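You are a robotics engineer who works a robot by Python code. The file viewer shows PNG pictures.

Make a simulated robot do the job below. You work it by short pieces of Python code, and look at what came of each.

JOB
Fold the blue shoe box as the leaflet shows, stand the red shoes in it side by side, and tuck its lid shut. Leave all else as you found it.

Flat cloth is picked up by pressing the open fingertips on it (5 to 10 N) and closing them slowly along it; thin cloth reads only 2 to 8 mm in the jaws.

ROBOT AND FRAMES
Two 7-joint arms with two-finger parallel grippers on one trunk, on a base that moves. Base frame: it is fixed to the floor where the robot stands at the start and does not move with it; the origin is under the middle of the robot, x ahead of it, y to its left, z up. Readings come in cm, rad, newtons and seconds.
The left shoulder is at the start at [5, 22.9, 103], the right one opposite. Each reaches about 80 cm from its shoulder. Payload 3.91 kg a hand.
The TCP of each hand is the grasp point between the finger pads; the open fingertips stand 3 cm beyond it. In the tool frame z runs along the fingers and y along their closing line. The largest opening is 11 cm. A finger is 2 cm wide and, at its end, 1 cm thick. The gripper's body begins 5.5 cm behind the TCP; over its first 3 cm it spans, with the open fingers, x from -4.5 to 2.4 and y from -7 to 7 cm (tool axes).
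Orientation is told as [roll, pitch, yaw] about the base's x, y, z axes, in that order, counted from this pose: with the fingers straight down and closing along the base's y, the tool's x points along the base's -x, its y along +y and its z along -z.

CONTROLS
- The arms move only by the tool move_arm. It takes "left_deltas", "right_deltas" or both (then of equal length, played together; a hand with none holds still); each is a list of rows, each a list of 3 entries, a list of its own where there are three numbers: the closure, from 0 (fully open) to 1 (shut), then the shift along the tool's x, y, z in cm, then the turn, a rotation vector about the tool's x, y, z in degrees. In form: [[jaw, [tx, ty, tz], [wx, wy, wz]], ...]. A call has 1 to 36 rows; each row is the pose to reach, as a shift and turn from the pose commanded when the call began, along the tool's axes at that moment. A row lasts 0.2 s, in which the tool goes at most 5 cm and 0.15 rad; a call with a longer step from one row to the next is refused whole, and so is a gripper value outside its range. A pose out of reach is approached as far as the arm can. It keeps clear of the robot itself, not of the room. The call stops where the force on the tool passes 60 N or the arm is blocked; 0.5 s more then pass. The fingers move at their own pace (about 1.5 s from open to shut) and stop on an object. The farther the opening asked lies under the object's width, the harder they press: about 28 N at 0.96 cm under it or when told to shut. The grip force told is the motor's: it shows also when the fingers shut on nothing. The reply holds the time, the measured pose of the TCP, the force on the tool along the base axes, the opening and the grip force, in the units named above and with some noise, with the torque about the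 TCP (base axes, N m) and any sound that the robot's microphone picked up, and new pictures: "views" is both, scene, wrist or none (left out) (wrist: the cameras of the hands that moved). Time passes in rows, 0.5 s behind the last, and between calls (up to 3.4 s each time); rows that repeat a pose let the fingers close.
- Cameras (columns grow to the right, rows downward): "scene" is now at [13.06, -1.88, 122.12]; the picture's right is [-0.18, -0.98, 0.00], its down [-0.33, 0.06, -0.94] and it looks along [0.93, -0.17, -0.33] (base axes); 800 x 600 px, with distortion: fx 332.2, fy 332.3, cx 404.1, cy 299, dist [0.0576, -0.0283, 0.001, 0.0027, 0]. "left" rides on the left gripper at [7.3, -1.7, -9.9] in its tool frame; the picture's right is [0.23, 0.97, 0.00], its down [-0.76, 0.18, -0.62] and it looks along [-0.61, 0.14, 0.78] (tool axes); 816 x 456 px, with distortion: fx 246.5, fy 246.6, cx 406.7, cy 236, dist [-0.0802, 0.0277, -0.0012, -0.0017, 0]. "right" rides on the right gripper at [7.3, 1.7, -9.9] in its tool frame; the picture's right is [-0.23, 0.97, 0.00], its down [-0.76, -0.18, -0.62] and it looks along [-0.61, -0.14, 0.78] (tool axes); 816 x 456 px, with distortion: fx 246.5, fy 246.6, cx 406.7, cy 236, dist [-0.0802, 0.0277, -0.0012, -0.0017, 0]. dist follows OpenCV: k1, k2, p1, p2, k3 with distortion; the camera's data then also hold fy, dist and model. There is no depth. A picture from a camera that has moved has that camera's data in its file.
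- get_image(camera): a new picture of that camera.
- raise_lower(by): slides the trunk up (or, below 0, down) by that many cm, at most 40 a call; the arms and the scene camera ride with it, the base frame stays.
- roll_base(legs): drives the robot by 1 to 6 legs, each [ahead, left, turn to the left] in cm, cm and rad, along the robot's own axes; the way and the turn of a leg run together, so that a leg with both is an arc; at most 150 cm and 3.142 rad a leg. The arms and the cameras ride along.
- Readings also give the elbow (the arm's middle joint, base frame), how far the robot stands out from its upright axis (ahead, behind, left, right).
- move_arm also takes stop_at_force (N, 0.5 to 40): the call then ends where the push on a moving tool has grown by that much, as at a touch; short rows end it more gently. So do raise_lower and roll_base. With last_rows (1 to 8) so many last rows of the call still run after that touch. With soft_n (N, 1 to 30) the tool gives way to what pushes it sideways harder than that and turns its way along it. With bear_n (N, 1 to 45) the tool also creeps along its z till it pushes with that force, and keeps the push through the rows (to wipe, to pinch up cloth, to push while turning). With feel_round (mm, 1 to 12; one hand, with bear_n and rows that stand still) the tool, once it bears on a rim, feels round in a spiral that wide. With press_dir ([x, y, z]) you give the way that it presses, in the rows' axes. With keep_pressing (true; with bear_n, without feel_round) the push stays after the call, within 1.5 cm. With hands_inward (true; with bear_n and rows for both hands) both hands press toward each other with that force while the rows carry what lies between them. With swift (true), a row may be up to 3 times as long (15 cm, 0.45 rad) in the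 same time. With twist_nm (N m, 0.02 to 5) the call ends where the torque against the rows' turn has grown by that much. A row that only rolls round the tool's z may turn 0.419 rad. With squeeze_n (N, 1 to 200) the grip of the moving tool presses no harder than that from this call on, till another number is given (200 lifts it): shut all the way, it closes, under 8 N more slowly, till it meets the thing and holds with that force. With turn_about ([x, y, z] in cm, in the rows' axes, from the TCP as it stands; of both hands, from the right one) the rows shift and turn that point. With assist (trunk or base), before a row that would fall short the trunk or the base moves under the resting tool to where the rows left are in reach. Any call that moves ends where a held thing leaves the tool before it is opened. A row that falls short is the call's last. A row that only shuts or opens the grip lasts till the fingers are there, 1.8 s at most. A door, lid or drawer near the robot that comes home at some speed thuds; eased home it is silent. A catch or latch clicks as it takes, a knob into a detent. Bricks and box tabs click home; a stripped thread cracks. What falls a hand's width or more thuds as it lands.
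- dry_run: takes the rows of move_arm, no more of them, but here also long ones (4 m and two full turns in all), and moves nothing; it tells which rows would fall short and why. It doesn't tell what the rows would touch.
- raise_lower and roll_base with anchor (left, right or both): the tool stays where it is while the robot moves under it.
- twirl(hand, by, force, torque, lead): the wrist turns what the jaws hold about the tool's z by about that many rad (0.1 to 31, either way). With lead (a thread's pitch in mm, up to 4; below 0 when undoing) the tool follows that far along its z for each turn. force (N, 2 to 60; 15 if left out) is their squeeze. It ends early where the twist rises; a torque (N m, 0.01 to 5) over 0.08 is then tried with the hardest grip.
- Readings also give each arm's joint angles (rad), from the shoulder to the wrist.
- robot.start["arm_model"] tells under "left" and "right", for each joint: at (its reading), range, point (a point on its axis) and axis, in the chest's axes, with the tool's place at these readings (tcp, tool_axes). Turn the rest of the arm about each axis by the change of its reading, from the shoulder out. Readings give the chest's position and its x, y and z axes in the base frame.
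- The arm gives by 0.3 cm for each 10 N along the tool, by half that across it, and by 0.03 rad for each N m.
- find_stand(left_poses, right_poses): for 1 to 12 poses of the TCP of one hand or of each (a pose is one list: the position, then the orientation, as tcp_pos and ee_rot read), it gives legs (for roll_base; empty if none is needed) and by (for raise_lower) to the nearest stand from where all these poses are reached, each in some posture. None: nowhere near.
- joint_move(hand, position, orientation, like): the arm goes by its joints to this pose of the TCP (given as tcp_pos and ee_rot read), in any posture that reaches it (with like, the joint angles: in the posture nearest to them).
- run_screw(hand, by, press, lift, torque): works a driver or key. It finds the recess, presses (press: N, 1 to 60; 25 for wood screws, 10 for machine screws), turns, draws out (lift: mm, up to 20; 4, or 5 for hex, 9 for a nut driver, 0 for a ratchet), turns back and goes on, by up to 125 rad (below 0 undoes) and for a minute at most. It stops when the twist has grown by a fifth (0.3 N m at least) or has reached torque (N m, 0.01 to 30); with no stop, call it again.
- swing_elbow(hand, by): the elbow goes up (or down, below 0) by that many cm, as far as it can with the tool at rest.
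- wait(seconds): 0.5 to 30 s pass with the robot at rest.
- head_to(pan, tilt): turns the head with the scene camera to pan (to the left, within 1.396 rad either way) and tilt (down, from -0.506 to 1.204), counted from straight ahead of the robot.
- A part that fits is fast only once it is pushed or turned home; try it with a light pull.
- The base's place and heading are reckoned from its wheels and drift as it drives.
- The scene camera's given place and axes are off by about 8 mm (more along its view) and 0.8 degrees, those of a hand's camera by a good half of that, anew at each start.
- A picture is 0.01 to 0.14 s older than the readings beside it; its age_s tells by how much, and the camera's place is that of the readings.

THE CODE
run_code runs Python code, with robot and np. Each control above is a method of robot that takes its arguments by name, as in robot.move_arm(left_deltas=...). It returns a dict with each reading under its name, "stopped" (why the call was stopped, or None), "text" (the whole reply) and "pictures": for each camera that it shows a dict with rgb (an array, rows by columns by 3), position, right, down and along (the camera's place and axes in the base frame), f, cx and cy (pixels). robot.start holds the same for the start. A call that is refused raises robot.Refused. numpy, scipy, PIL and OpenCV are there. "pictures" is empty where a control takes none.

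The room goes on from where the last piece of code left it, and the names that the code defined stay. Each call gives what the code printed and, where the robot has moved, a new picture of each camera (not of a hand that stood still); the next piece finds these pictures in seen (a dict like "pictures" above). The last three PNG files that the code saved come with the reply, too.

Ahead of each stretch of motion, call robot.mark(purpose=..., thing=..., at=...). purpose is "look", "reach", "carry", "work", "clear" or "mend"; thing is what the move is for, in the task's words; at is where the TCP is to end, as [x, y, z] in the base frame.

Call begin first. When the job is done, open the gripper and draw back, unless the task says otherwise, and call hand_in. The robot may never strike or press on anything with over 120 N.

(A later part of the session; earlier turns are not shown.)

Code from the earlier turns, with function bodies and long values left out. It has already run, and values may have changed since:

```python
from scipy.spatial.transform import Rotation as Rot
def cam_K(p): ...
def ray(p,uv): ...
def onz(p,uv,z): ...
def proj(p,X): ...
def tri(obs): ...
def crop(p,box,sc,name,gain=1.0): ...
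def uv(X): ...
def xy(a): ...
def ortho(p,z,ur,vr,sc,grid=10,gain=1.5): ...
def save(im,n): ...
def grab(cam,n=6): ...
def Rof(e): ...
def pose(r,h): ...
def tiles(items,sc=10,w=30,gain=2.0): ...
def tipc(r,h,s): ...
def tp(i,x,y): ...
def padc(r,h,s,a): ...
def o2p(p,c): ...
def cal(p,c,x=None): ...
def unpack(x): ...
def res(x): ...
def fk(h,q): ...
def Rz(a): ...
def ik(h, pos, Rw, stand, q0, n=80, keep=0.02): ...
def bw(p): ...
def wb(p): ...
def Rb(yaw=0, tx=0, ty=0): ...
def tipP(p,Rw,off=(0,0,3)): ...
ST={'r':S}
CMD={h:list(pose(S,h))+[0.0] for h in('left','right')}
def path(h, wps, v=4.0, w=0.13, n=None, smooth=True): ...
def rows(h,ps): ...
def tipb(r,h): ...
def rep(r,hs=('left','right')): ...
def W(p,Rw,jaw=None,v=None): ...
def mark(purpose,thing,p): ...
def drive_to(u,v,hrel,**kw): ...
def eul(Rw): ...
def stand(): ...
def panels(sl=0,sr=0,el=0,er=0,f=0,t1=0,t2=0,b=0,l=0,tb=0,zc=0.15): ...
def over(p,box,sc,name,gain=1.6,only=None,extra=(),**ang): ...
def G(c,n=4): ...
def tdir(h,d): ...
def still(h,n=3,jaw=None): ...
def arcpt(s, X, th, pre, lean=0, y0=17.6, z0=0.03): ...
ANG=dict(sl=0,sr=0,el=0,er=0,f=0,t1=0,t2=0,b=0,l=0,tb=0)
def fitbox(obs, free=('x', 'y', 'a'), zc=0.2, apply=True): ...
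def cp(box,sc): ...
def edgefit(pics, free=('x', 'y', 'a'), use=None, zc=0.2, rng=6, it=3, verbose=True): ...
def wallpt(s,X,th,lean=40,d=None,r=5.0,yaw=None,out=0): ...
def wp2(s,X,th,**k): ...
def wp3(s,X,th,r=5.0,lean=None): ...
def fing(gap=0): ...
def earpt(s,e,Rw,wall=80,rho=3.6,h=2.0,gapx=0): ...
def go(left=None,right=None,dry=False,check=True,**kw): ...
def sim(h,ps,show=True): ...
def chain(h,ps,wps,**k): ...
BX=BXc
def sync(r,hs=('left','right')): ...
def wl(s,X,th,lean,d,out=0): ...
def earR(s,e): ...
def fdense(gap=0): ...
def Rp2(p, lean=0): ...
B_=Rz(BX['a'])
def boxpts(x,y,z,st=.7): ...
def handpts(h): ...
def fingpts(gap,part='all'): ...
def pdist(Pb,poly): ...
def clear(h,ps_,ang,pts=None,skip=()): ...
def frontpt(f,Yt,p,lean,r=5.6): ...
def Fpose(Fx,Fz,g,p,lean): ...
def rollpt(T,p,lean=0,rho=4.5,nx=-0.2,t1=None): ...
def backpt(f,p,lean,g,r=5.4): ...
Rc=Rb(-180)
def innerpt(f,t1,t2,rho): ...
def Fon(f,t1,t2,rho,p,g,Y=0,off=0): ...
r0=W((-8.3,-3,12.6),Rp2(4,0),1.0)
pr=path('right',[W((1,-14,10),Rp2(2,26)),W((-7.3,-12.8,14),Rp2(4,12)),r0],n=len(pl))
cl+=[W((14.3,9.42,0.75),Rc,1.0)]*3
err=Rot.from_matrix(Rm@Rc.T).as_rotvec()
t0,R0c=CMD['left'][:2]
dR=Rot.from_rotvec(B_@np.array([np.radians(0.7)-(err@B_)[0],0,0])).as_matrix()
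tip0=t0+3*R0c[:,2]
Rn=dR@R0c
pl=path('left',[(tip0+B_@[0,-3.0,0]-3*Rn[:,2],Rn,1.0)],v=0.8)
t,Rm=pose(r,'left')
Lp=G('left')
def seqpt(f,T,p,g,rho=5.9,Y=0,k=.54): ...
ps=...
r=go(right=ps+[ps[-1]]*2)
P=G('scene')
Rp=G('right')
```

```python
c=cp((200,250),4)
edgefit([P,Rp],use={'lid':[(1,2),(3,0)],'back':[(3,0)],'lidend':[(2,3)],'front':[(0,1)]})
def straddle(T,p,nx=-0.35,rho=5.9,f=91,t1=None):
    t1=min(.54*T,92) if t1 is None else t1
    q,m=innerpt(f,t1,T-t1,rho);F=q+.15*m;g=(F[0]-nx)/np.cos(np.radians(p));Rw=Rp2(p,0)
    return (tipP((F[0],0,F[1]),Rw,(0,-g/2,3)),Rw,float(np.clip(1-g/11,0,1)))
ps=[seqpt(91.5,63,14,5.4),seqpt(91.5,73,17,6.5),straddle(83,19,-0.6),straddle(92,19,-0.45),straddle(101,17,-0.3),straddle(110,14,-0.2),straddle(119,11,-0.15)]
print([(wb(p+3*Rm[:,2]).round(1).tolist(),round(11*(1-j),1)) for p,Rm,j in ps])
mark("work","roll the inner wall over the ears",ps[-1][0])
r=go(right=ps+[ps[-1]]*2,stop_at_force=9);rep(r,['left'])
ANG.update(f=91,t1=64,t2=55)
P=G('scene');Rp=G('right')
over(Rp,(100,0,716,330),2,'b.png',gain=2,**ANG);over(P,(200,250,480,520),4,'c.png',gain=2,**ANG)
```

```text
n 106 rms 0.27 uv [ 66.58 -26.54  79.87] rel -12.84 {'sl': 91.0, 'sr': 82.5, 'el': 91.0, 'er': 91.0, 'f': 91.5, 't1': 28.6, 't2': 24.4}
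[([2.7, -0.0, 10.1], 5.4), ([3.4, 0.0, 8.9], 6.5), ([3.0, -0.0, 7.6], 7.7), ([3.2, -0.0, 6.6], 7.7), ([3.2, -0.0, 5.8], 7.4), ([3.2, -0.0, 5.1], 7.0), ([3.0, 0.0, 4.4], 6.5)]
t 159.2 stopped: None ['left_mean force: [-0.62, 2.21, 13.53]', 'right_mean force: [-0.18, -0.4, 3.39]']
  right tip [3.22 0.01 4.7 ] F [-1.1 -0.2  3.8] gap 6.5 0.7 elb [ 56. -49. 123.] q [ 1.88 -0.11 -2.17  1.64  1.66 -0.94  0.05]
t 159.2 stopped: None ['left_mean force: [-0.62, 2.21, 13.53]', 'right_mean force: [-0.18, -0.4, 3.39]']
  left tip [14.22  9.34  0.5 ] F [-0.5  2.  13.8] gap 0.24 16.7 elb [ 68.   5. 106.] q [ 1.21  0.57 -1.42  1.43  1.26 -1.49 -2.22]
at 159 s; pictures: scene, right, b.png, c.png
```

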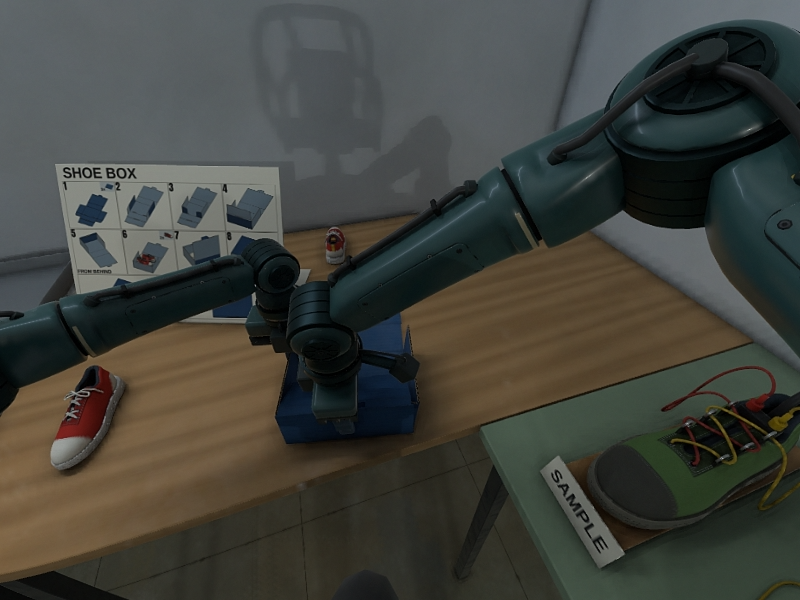

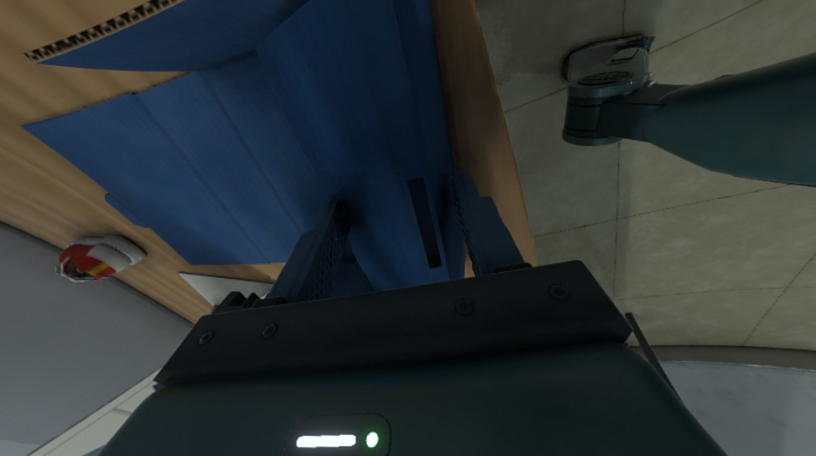

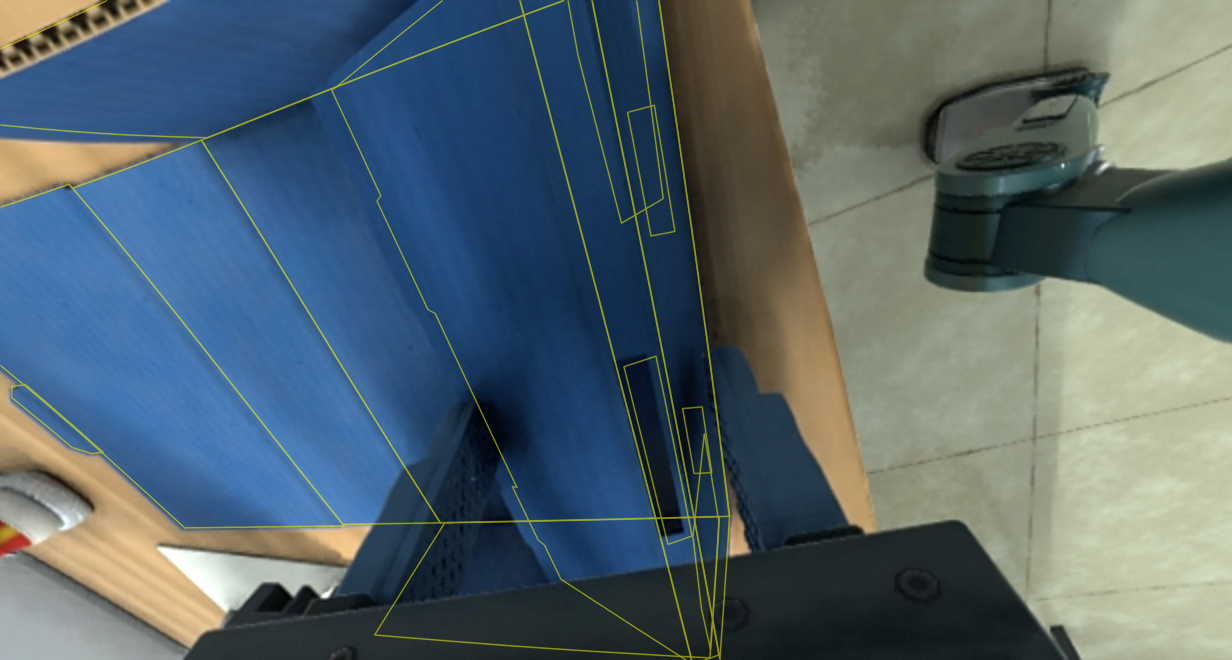

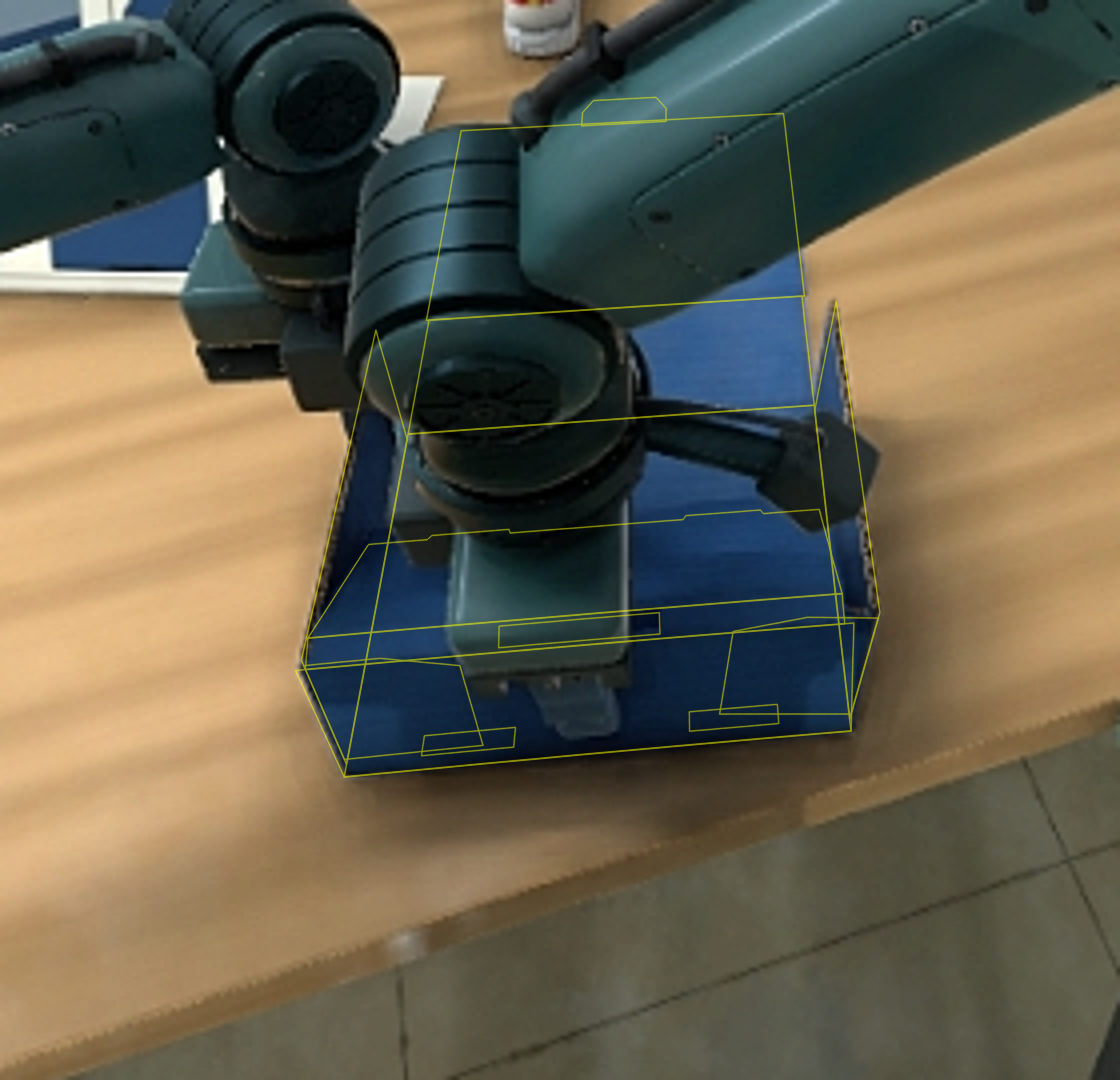

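```python
print(ANG); print(CMD)
PS=G('scene'); PR=G('right'); PL=G('left')
save(PS['rgb'],'a_s.png') if False else None
print(PS.keys())
```

```text
{'sl': 91, 'sr': 82.5, 'el': 91, 'er': 91, 'f': 91, 't1': 64, 't2': 55, 'b': 0, 'l': 0, 'tb': 0}
{'left': [array([83.618, 15.538, 82.974]), array([[ 0.981,  0.193,  0.001],
       [ 0.193, -0.981,  0.017],
       [ 0.004, -0.017, -1.   ]]), 1.0], 'right': [array([74.001,  3.958, 87.193]), array([[ 0.202, -0.961,  0.187],
       [-0.979, -0.198,  0.039],
       [-0.   , -0.191, -0.982]]), 0.4101356154260065]}
dict_keys(['position', 'right', 'down', 'along', 'f', 'cx', 'cy', 'fy', 'dist', 'model', 'age_s', 'rgb'])
at 159 s; pictures: none, as the robot has not moved
```

```python
over(PS,(150,150,650,520),2,'a_s.png',gain=1.3,**ANG)
over(PR,(0,0,816,456),1.4,'a_r.png',gain=1.3,**ANG)
over(PL,(0,0,816,456),1.4,'a_l.png',gain=1.3,**ANG)
```

```text
at 159 s; pictures: a_s.png, a_r.png, a_l.png
```

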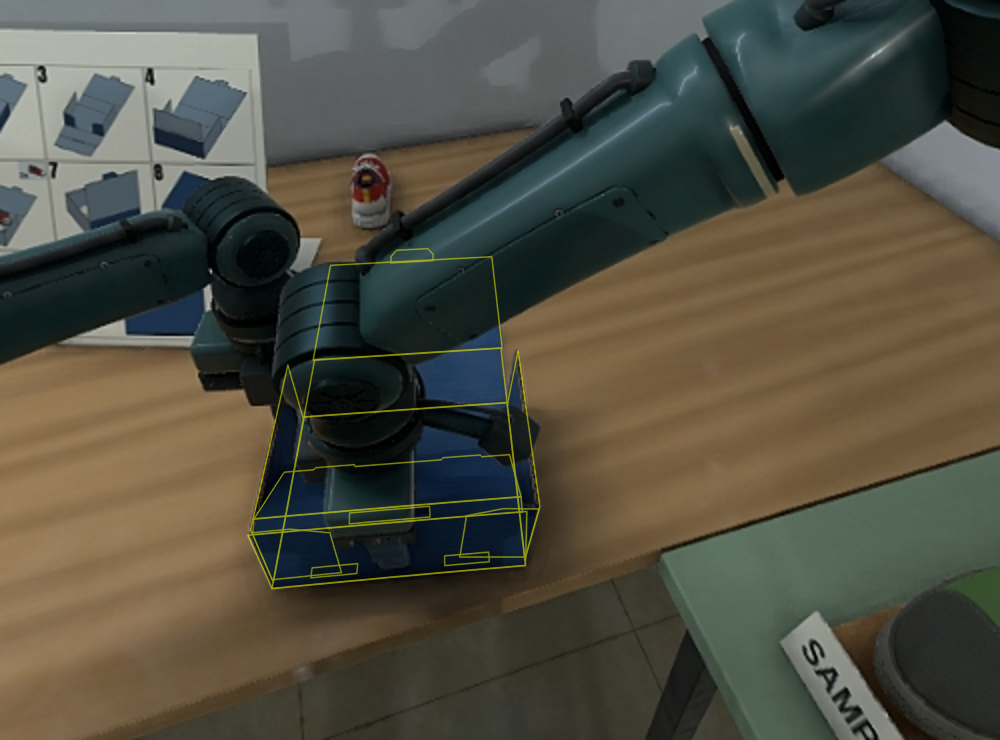

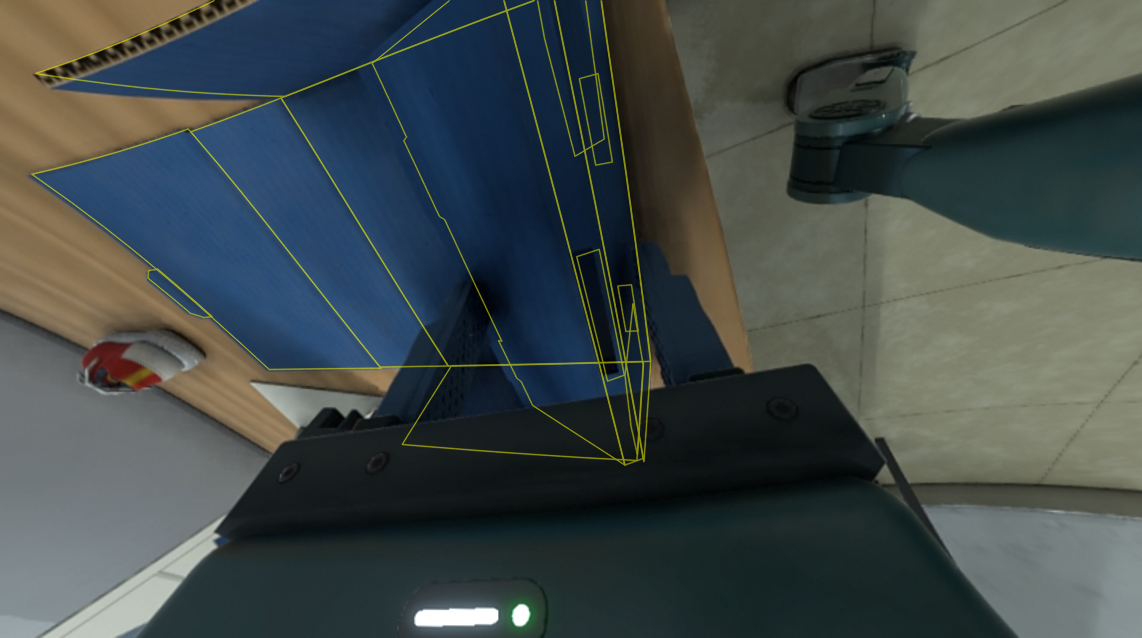

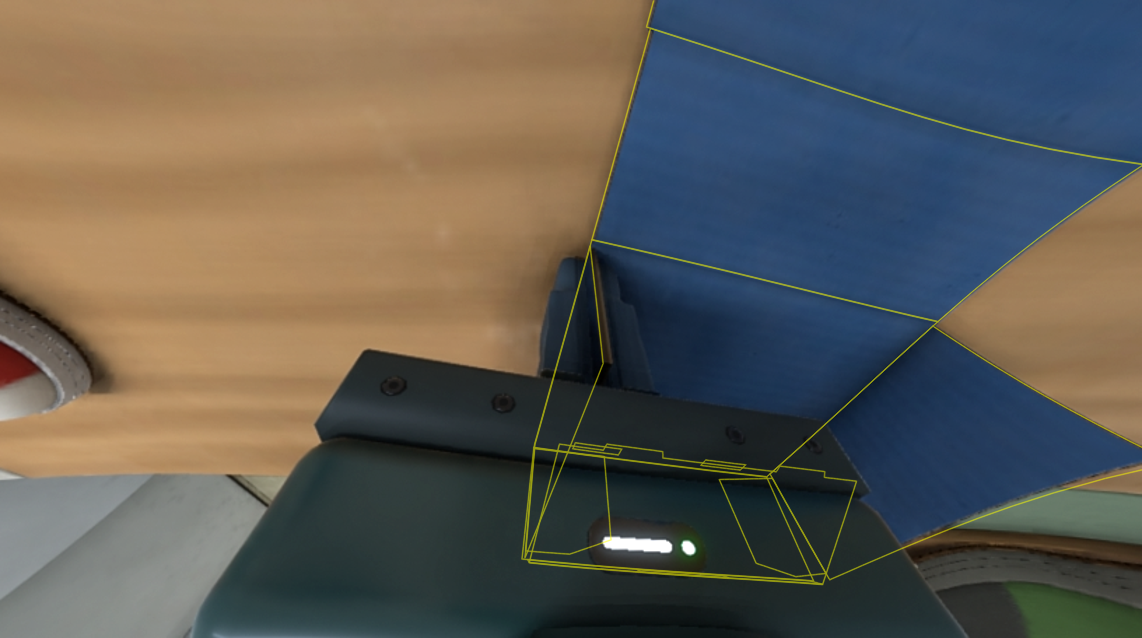

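```python
wps=[straddle(T,p,-0.2,rho) for T,p,rho in [(128,9,5.85),(138,7,5.7),(148,4,5.5),(158,2,5.3),(167,0,5.15)]]
for w_ in wps: print(wb(w_[0]+3*w_[1][:,2]).round(2),round(11*(1-w_[2]),2))
ps=[]
ps=path('right',wps,v=0.5,n=12)
sim('right',ps[::3])
mark('work','inner wall of the blue shoe box',ps[-1][0])
r=go(right=ps,stop_at_force=14)
print(r['text'])
```

```text
[ 2.75 -0.    3.71] 5.98
[2.37 0.   3.13] 5.19
[1.94 0.   2.77] 4.29
[ 1.48 -0.    2.51] 3.37
[1.07 0.   2.37] 2.54
[3.  0.  4.2] [ 1.87 -0.12 -2.17  1.63  1.67 -0.94  0.03] 0.0 [ 56. -49. 123.]
[2.7 0.  3.6] [ 1.84 -0.11 -2.17  1.61  1.7  -0.95 -0.  ] 0.001 [ 56. -49. 122.]
[2.2 0.  3. ] [ 1.81 -0.11 -2.16  1.58  1.73 -0.96 -0.05] 0.0 [ 56. -50. 121.]
[1.6 0.  2.6] [ 1.78 -0.1  -2.14  1.55  1.79 -0.99 -0.11] 0.0 [ 56. -50. 120.]
t 162.1 stopped: None []
  right tip [ 1.21 -0.1   2.52] F [0.5 0.6 2.6] gap 2.63 1.6 elb [ 57. -50. 120.] q [ 1.76 -0.08 -2.13  1.54  1.81 -1.02 -0.14]
time: 162.1
left_tcp_pos: [83.62, 15.42, 83.37]
left_ee_rot: [-0.015, 0.006, -2.944]
left_ft_force: [-0.8, 3.0, 13.9]
left_still pressing with: 14
left_moment: [-0.01, 0.1, 0.14]
left_finger_gap: 0.24
left_gripper_force: 17.4
left_joint angles: [1.21, 0.569, -1.421, 1.431, 1.264, -1.489, -2.225]
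left_elbow: [60.02, 33.31, 105.56]
right_tcp_pos: [72.79, 3.61, 85.39]
right_ee_rot: [-0.003, 0.002, 1.77]
right_ft_force: [0.4, 0.7, 2.6]
right_moment: [0.01, -0.14, 0.0]
right_finger_gap: 2.63
right_gripper_force: 1.6
right_joint angles: [1.761, -0.082, -2.126, 1.536, 1.813, -1.021, -0.145]
right_elbow: [72.51, -22.15, 119.74]
right joints allow a turn about the tool's z of: [3.491, -2.793]
trunk travel left (down, up): [-36.9, 13.4]
robot x, y, heading: [34.75, -8.04, 0.129]
stands out: [61.5, 29.5, 44.6, 29.5]
chest position: [34.66, -8.44, 114.84]
chest axes: [[0.9912, 0.1326, 0.0014], [-0.1326, 0.9912, 0.0002], [-0.0013, -0.0004, 1.0]]
head pan, tilt: [0.0, 0.719]
at 162 s; pictures: scene, right
```

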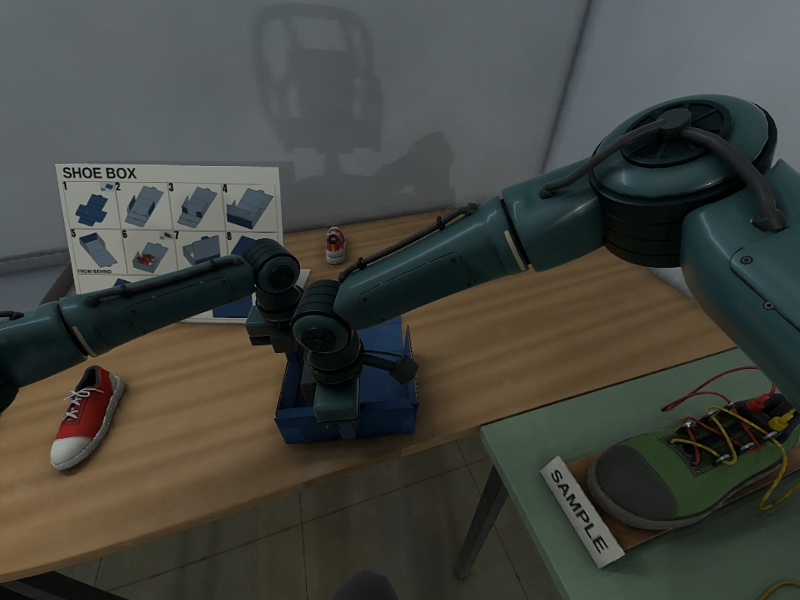

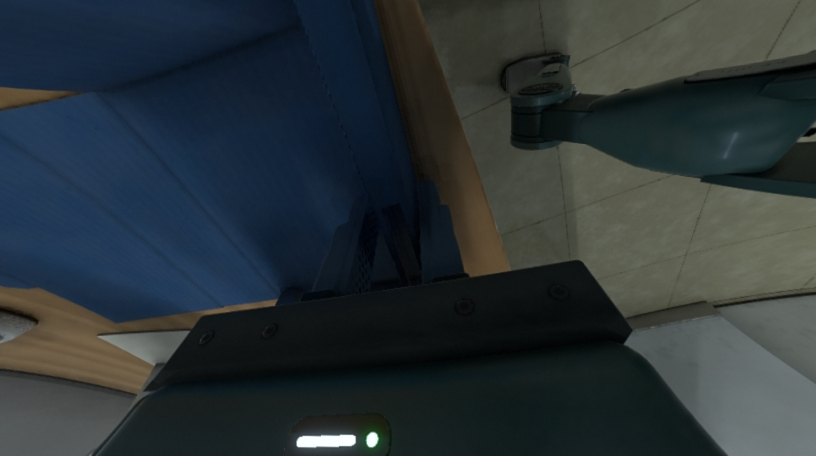

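```python
PS=G('scene'); PR=G('right'); PL=G('left')
ANG.update(t1=86,t2=80)
a=over(PR,(150,0,560,330),2.6,None,gain=2.6,only=['front','top','slot','inner','earr','earl','sider','base','floor'],**ANG)
crop(PR,(150,0,560,330),2.6,'a_r0.png',2.6);save(a,'a_r.png')
over(PS,(250,300,450,470),5,'a_s.png',gain=2.2,**ANG)
print(panels(**ANG).keys())
```

```text
dict_keys(['base', 'sidel', 'earl', 'slotl', 'sider', 'earr', 'slotr', 'front', 'top', 'slot', 'inner', 'back', 'lid', 'tab'])
at 162 s; pictures: a_r0.png, a_r.png, a_s.png
```

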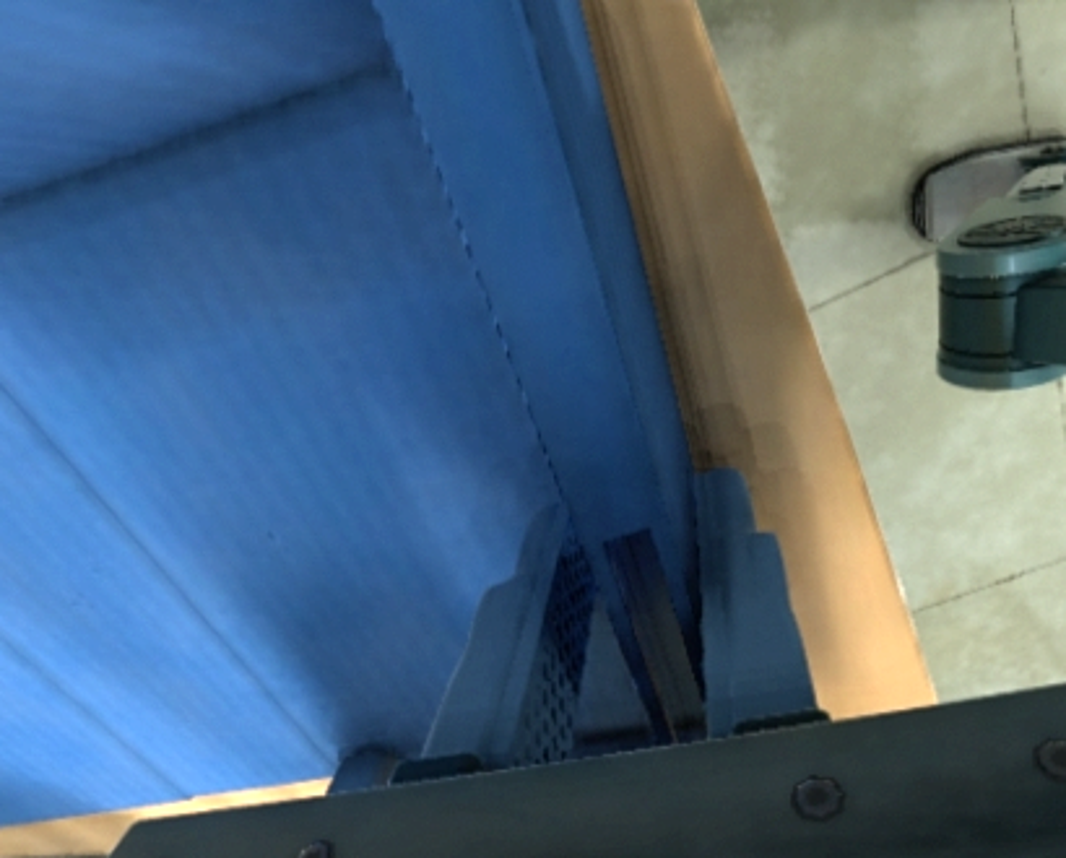

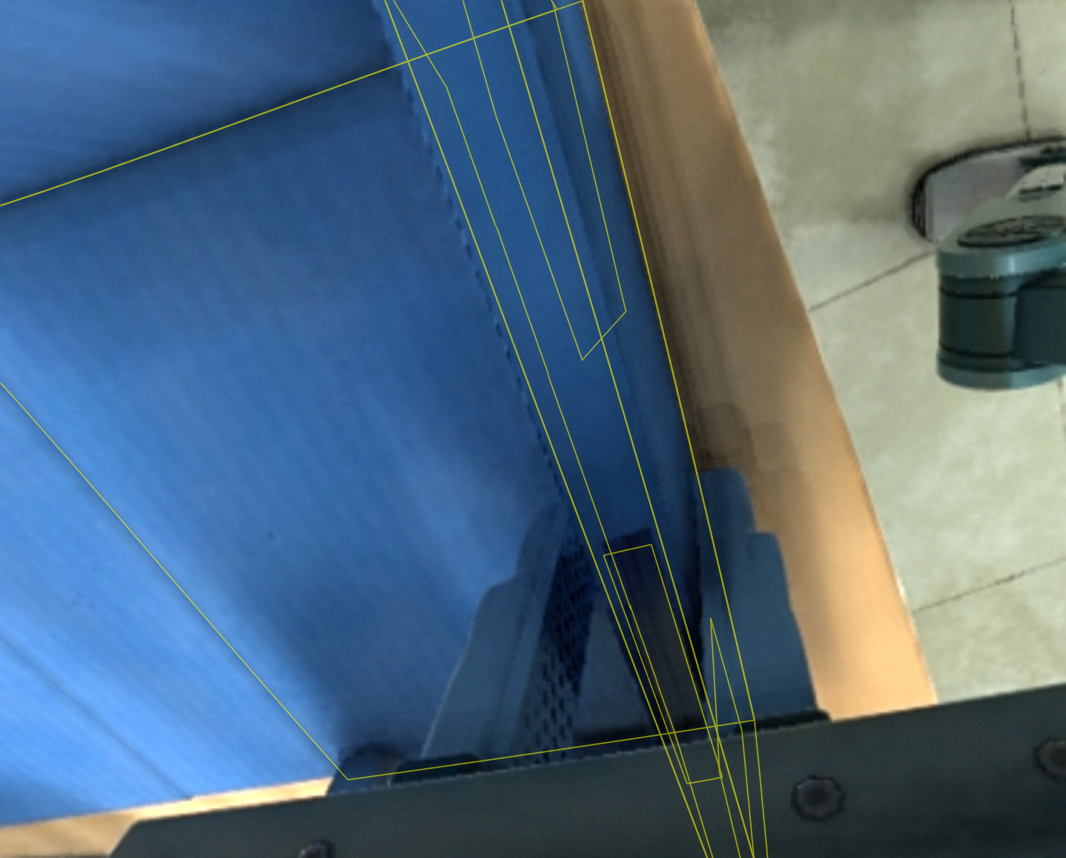

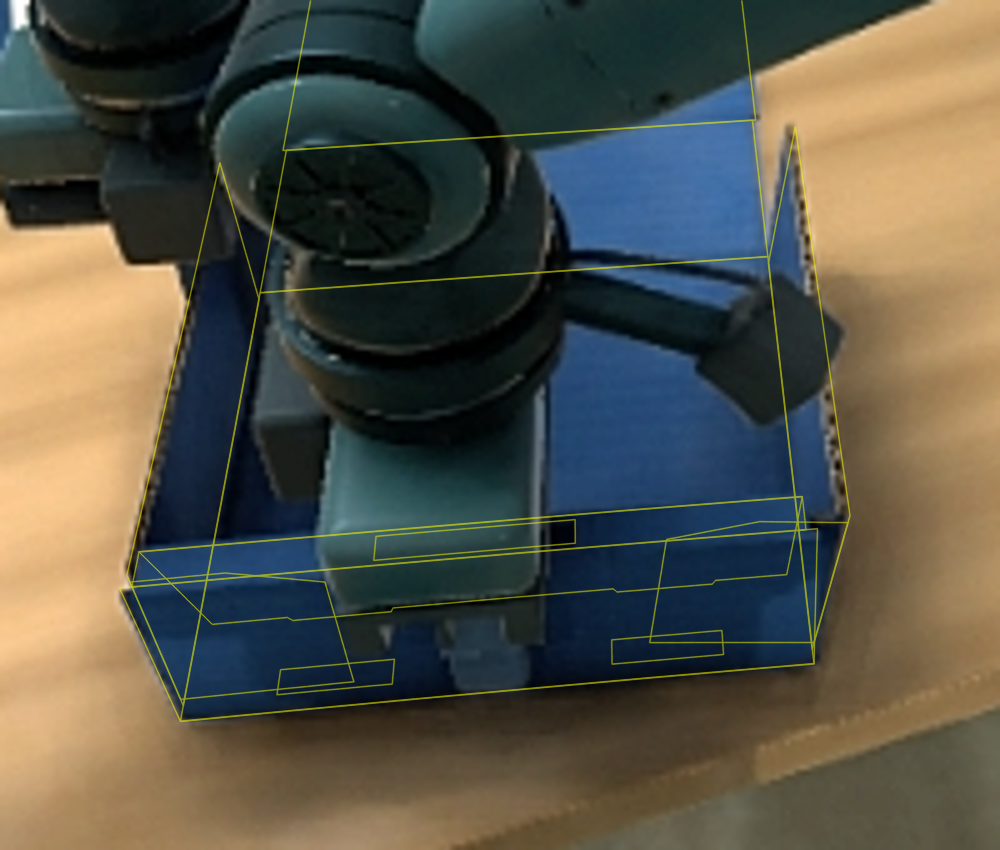

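```python
Rw=Rp2(0,0)
ps=path('right',[W((0.7,0,2.4),Rw,1-1.8/11),W((0.38,0,2.35),Rw,1-0.9/11)],n=6)
ps+= [ps[-1]]*3
mark('work','inner wall of the blue shoe box',ps[-1][0])
r=go(right=ps,stop_at_force=14)
print(r['text'])
PS=G('scene'); PR=G('right')
ANG.update(t1=86,t2=93)
a=over(PR,(150,0,560,330),2.6,None,gain=2.6,only=['front','top','slot','sider','base'],**ANG)
save(a,'a_r.png')
over(PS,(250,300,450,470),5,'a_s.png',gain=2.2,only=['front','top','slot','sider','sidel','base'],**ANG)
```

```text
t 164.2 stopped: None ['left_mean force: [-0.27, 2.03, 13.6]', 'right_mean force: [1.16, 0.46, 1.07]']
  right tip [ 0.51 -0.18  2.47] F [1.3 0.3 2. ] gap 1.29 11.4 elb [ 56. -50. 120.] q [ 1.78 -0.09 -2.14  1.57  1.82 -1.   -0.12]
time: 164.2
left_tcp_pos: [83.62, 15.41, 83.37]
left_ee_rot: [-0.014, 0.003, -2.946]
left_ft_force: [-0.9, 1.1, 14.2]
left_mean force: [-0.27, 2.03, 13.6]
left_still pressing with: 14
left_moment: [0.0, 0.04, 0.11]
left_finger_gap: 0.24
left_gripper_force: 17.1
left_joint angles: [1.211, 0.571, -1.421, 1.433, 1.265, -1.492, -2.225]
left_elbow: [59.88, 33.42, 105.29]
right_tcp_pos: [72.12, 3.39, 85.34]
right_ee_rot: [-0.003, 0.0, 1.772]
right_ft_force: [1.2, 0.6, 2.0]
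right_mean force: [1.16, 0.46, 1.07]
right_moment: [0.02, -0.09, -0.03]
right_finger_gap: 1.29
right_gripper_force: 11.4
right_joint angles: [1.78, -0.086, -2.138, 1.567, 1.819, -1.0, -0.122]
right_elbow: [72.1, -21.99, 119.82]
right joints allow a turn about the tool's z of: [3.316, -2.793]
trunk travel left (down, up): [-36.9, 13.4]
robot x, y, heading: [34.75, -8.04, 0.129]
stands out: [61.5, 29.5, 44.7, 29.5]
chest position: [34.69, -8.37, 114.72]
chest axes: [[0.9912, 0.1326, 0.0011], [-0.1327, 0.9912, 0.0002], [-0.0011, -0.0004, 1.0]]
head pan, tilt: [0.0, 0.719]
at 164 s; pictures: scene, right, a_r.png, a_s.png
```

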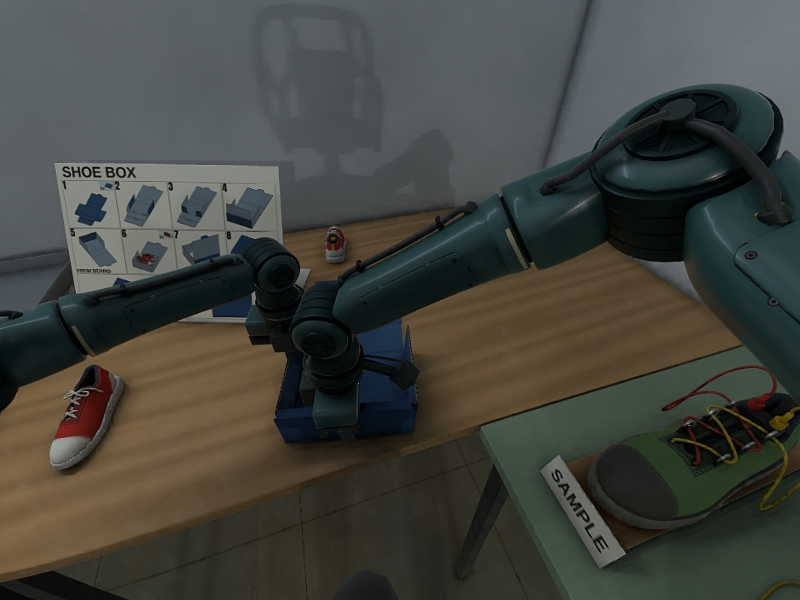

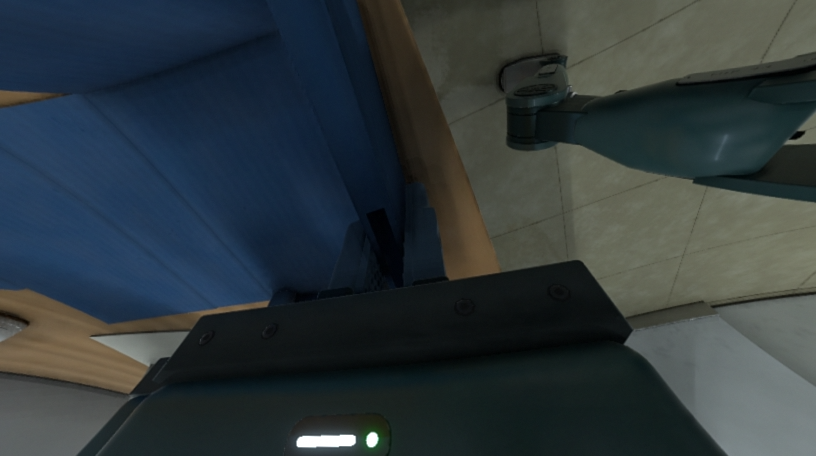

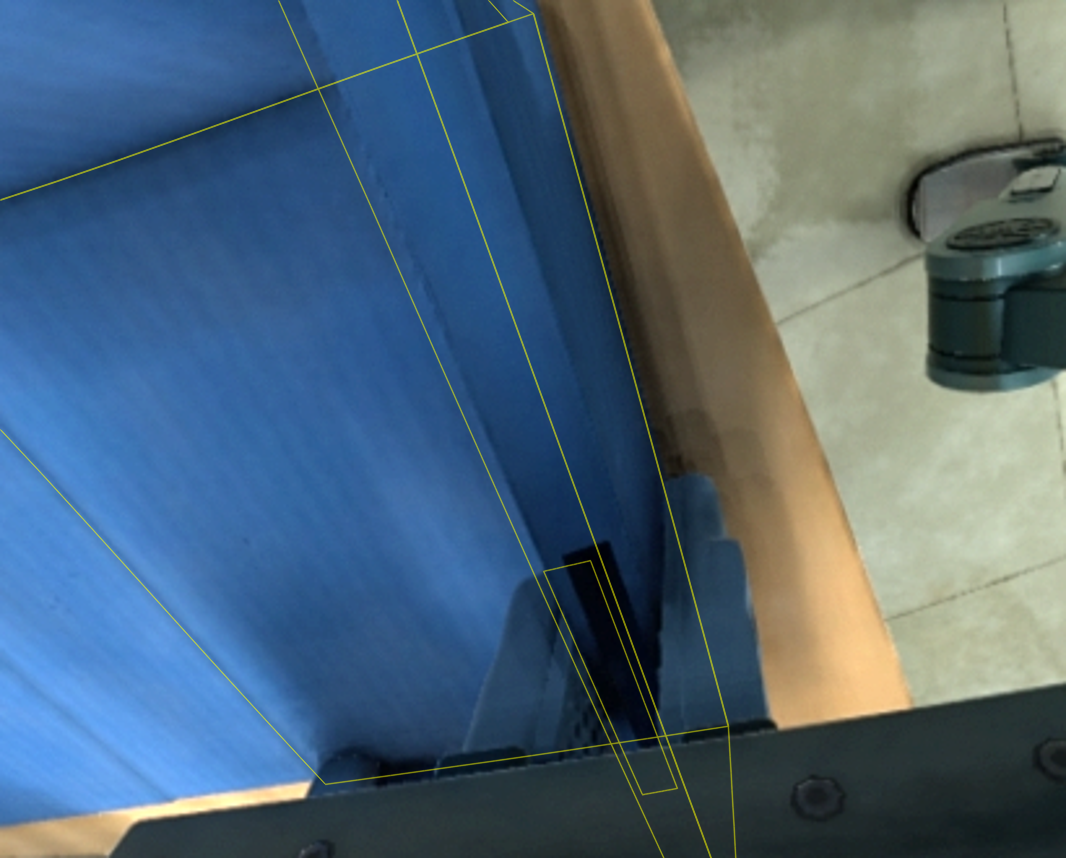

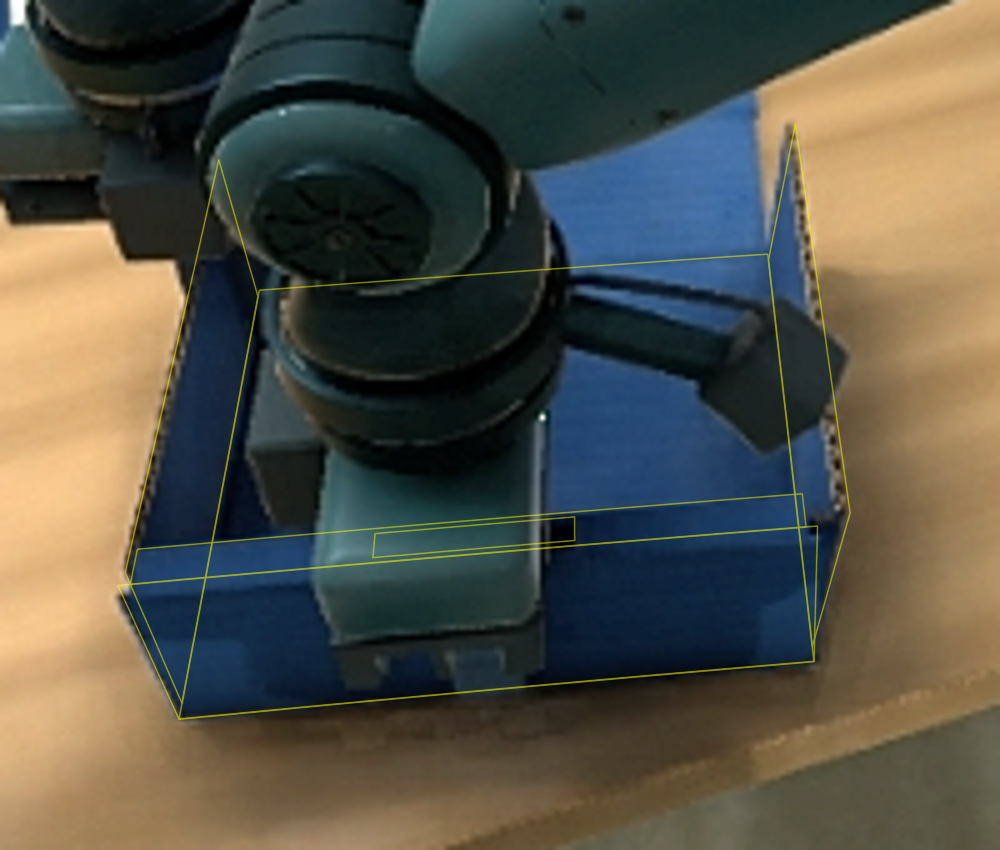

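```python
ps=path('right',[W((0.36,0,1.2),Rw,1-0.8/11)],n=5)
ps+= [ps[-1]]*2
mark('work','inner wall of the blue shoe box',ps[-1][0])
r=go(right=ps,stop_at_force=30)
print(r['text'])
PS=G('scene'); PR=G('right')
ANG.update(f=90,t1=88,t2=92)
a=over(PR,(150,0,560,330),2.6,None,gain=2.6,only=['front','top','slot','sider','base'],**ANG)
save(a,'a_r.png')
over(PS,(250,300,450,470),5,'a_s.png',gain=2.2,only=['front','top','slot','sider','sidel','base'],**ANG)
```

```text
t 165.8 stopped: None ['left_mean force: [0.8, 3.11, 14.49]', 'right_mean force: [0.63, -4.55, 23.56]']
  right tip [0.63 0.07 2.34] F [-1.7 -4.3 23.1] gap 1.31 12.2 elb [ 57. -50. 120.] q [ 1.77 -0.08 -2.14  1.56  1.81 -1.   -0.13]
time: 165.8
left_tcp_pos: [83.62, 15.4, 83.37]
left_ee_rot: [-0.018, 0.006, -2.946]
left_ft_force: [2.1, 3.0, 15.3]
left_mean force: [0.8, 3.11, 14.49]
left_still pressing with: 14
left_moment: [0.03, 0.19, 0.09]
left_finger_gap: 0.24
left_gripper_force: 17.0
left_joint angles: [1.21, 0.569, -1.421, 1.426, 1.265, -1.492, -2.229]
left_elbow: [59.88, 33.42, 105.29]
right_tcp_pos: [72.18, 3.64, 85.21]
right_ee_rot: [-0.005, -0.004, 1.773]
right_ft_force: [-0.8, -4.6, 23.1]
right_mean force: [0.63, -4.55, 23.56]
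right_moment: [0.03, 0.03, 0.02]
right_finger_gap: 1.31
right_gripper_force: 12.2
right_joint angles: [1.772, -0.084, -2.136, 1.56, 1.813, -0.998, -0.126]
right_elbow: [72.19, -21.95, 119.93]
right joints allow a turn about the tool's z of: [3.316, -2.793]
trunk travel left (down, up): [-36.9, 13.4]
robot x, y, heading: [34.75, -8.04, 0.129]
stands out: [61.5, 29.5, 44.6, 29.5]
chest position: [34.48, -8.45, 114.68]
chest axes: [[0.9912, 0.1326, 0.0027], [-0.1326, 0.9912, 0.0009], [-0.0025, -0.0012, 1.0]]
head pan, tilt: [0.0, 0.719]
at 166 s; pictures: scene, a_r.png, a_s.png
```

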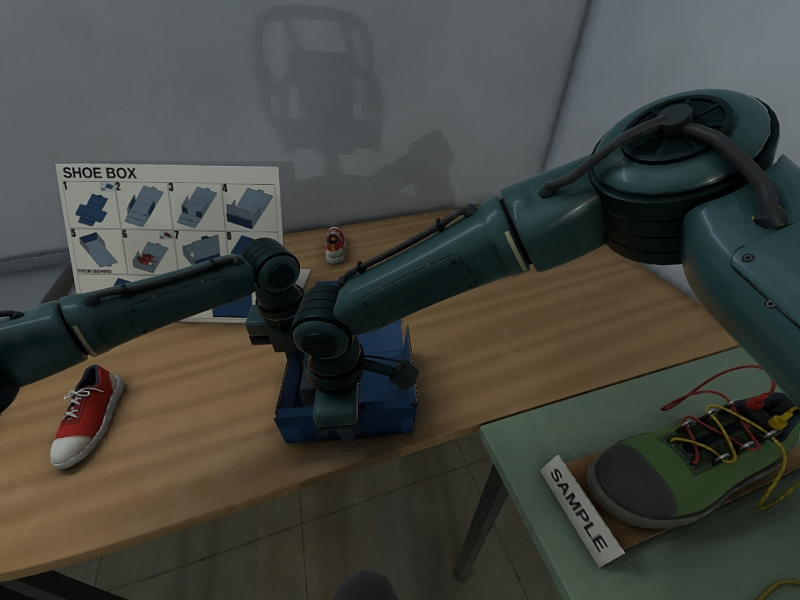

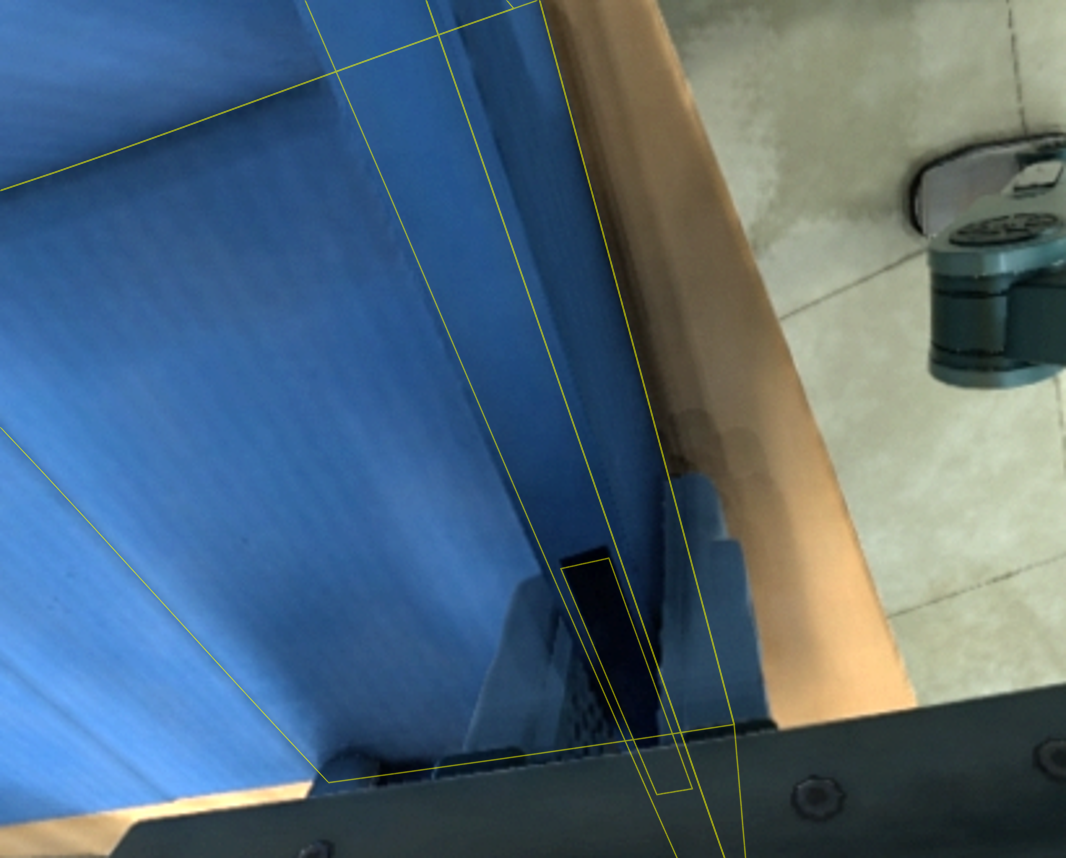

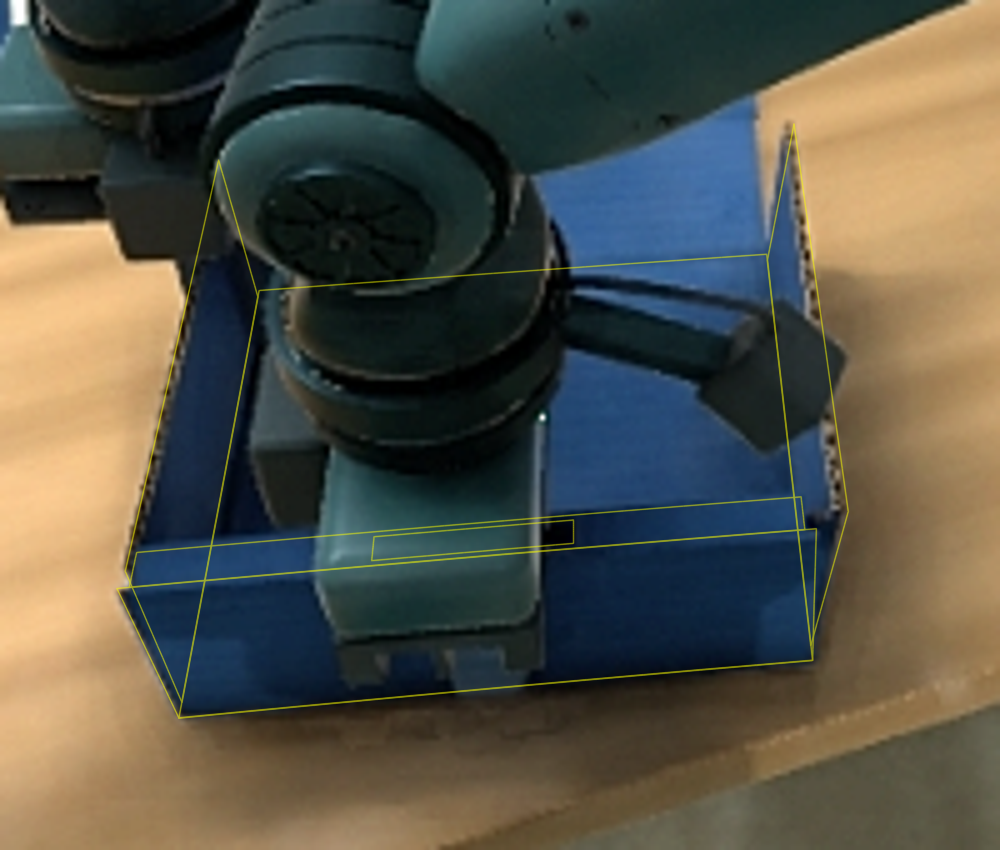

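```python
mark('work','inner wall of the blue shoe box',CMD['right'][0])
r=go(right=still('right',3,1.0))
print(r['text'])
PS=G('scene'); PR=G('right')
a=over(PR,(150,0,560,330),2.6,None,gain=2.6,only=['front','top','slot','sider','base'],**ANG)
save(a,'a_r.png')
crop(PS,(250,340,450,460),6,'a_s.png',2.6)
```

```text
t 166.8 stopped: None ['left_mean force: [1.28, 3.02, 14.29]', 'right_mean force: [-0.57, -5.29, 24.3]']
  right tip [0.61 0.07 2.34] F [-2.1 -5.  24.7] gap 1.27 28.3 elb [ 57. -50. 120.] q [ 1.77 -0.08 -2.14  1.56  1.82 -1.   -0.13]
time: 166.8
left_tcp_pos: [83.62, 15.4, 83.37]
left_ee_rot: [-0.018, 0.006, -2.946]
left_ft_force: [0.7, 3.7, 15.1]
left_mean force: [1.28, 3.02, 14.29]
left_still pressing with: 14
left_moment: [0.02, 0.12, 0.07]
left_finger_gap: 0.24
left_gripper_force: 16.8
left_joint angles: [1.21, 0.569, -1.421, 1.426, 1.265, -1.492, -2.229]
left_elbow: [59.88, 33.42, 105.29]
right_tcp_pos: [72.16, 3.64, 85.21]
right_ee_rot: [-0.004, -0.004, 1.773]
right_ft_force: [-1.1, -5.3, 24.7]
right_mean force: [-0.57, -5.29, 24.3]
right_moment: [0.17, 0.04, 0.03]
right_finger_gap: 1.27
right_gripper_force: 28.3
right_joint angles: [1.77, -0.084, -2.136, 1.559, 1.815, -1.0, -0.127]
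right_elbow: [72.19, -21.95, 119.93]
right joints allow a turn about the tool's z of: [3.316, -2.793]
trunk travel left (down, up): [-36.9, 13.4]
robot x, y, heading: [34.75, -8.04, 0.129]
stands out: [61.5, 29.5, 44.5, 29.5]
chest position: [34.47, -8.45, 114.68]
chest axes: [[0.9912, 0.1326, 0.0027], [-0.1326, 0.9912, 0.0009], [-0.0026, -0.0013, 1.0]]
head pan, tilt: [0.0, 0.719]
at 167 s; pictures: scene, a_r.png, a_s.png
```

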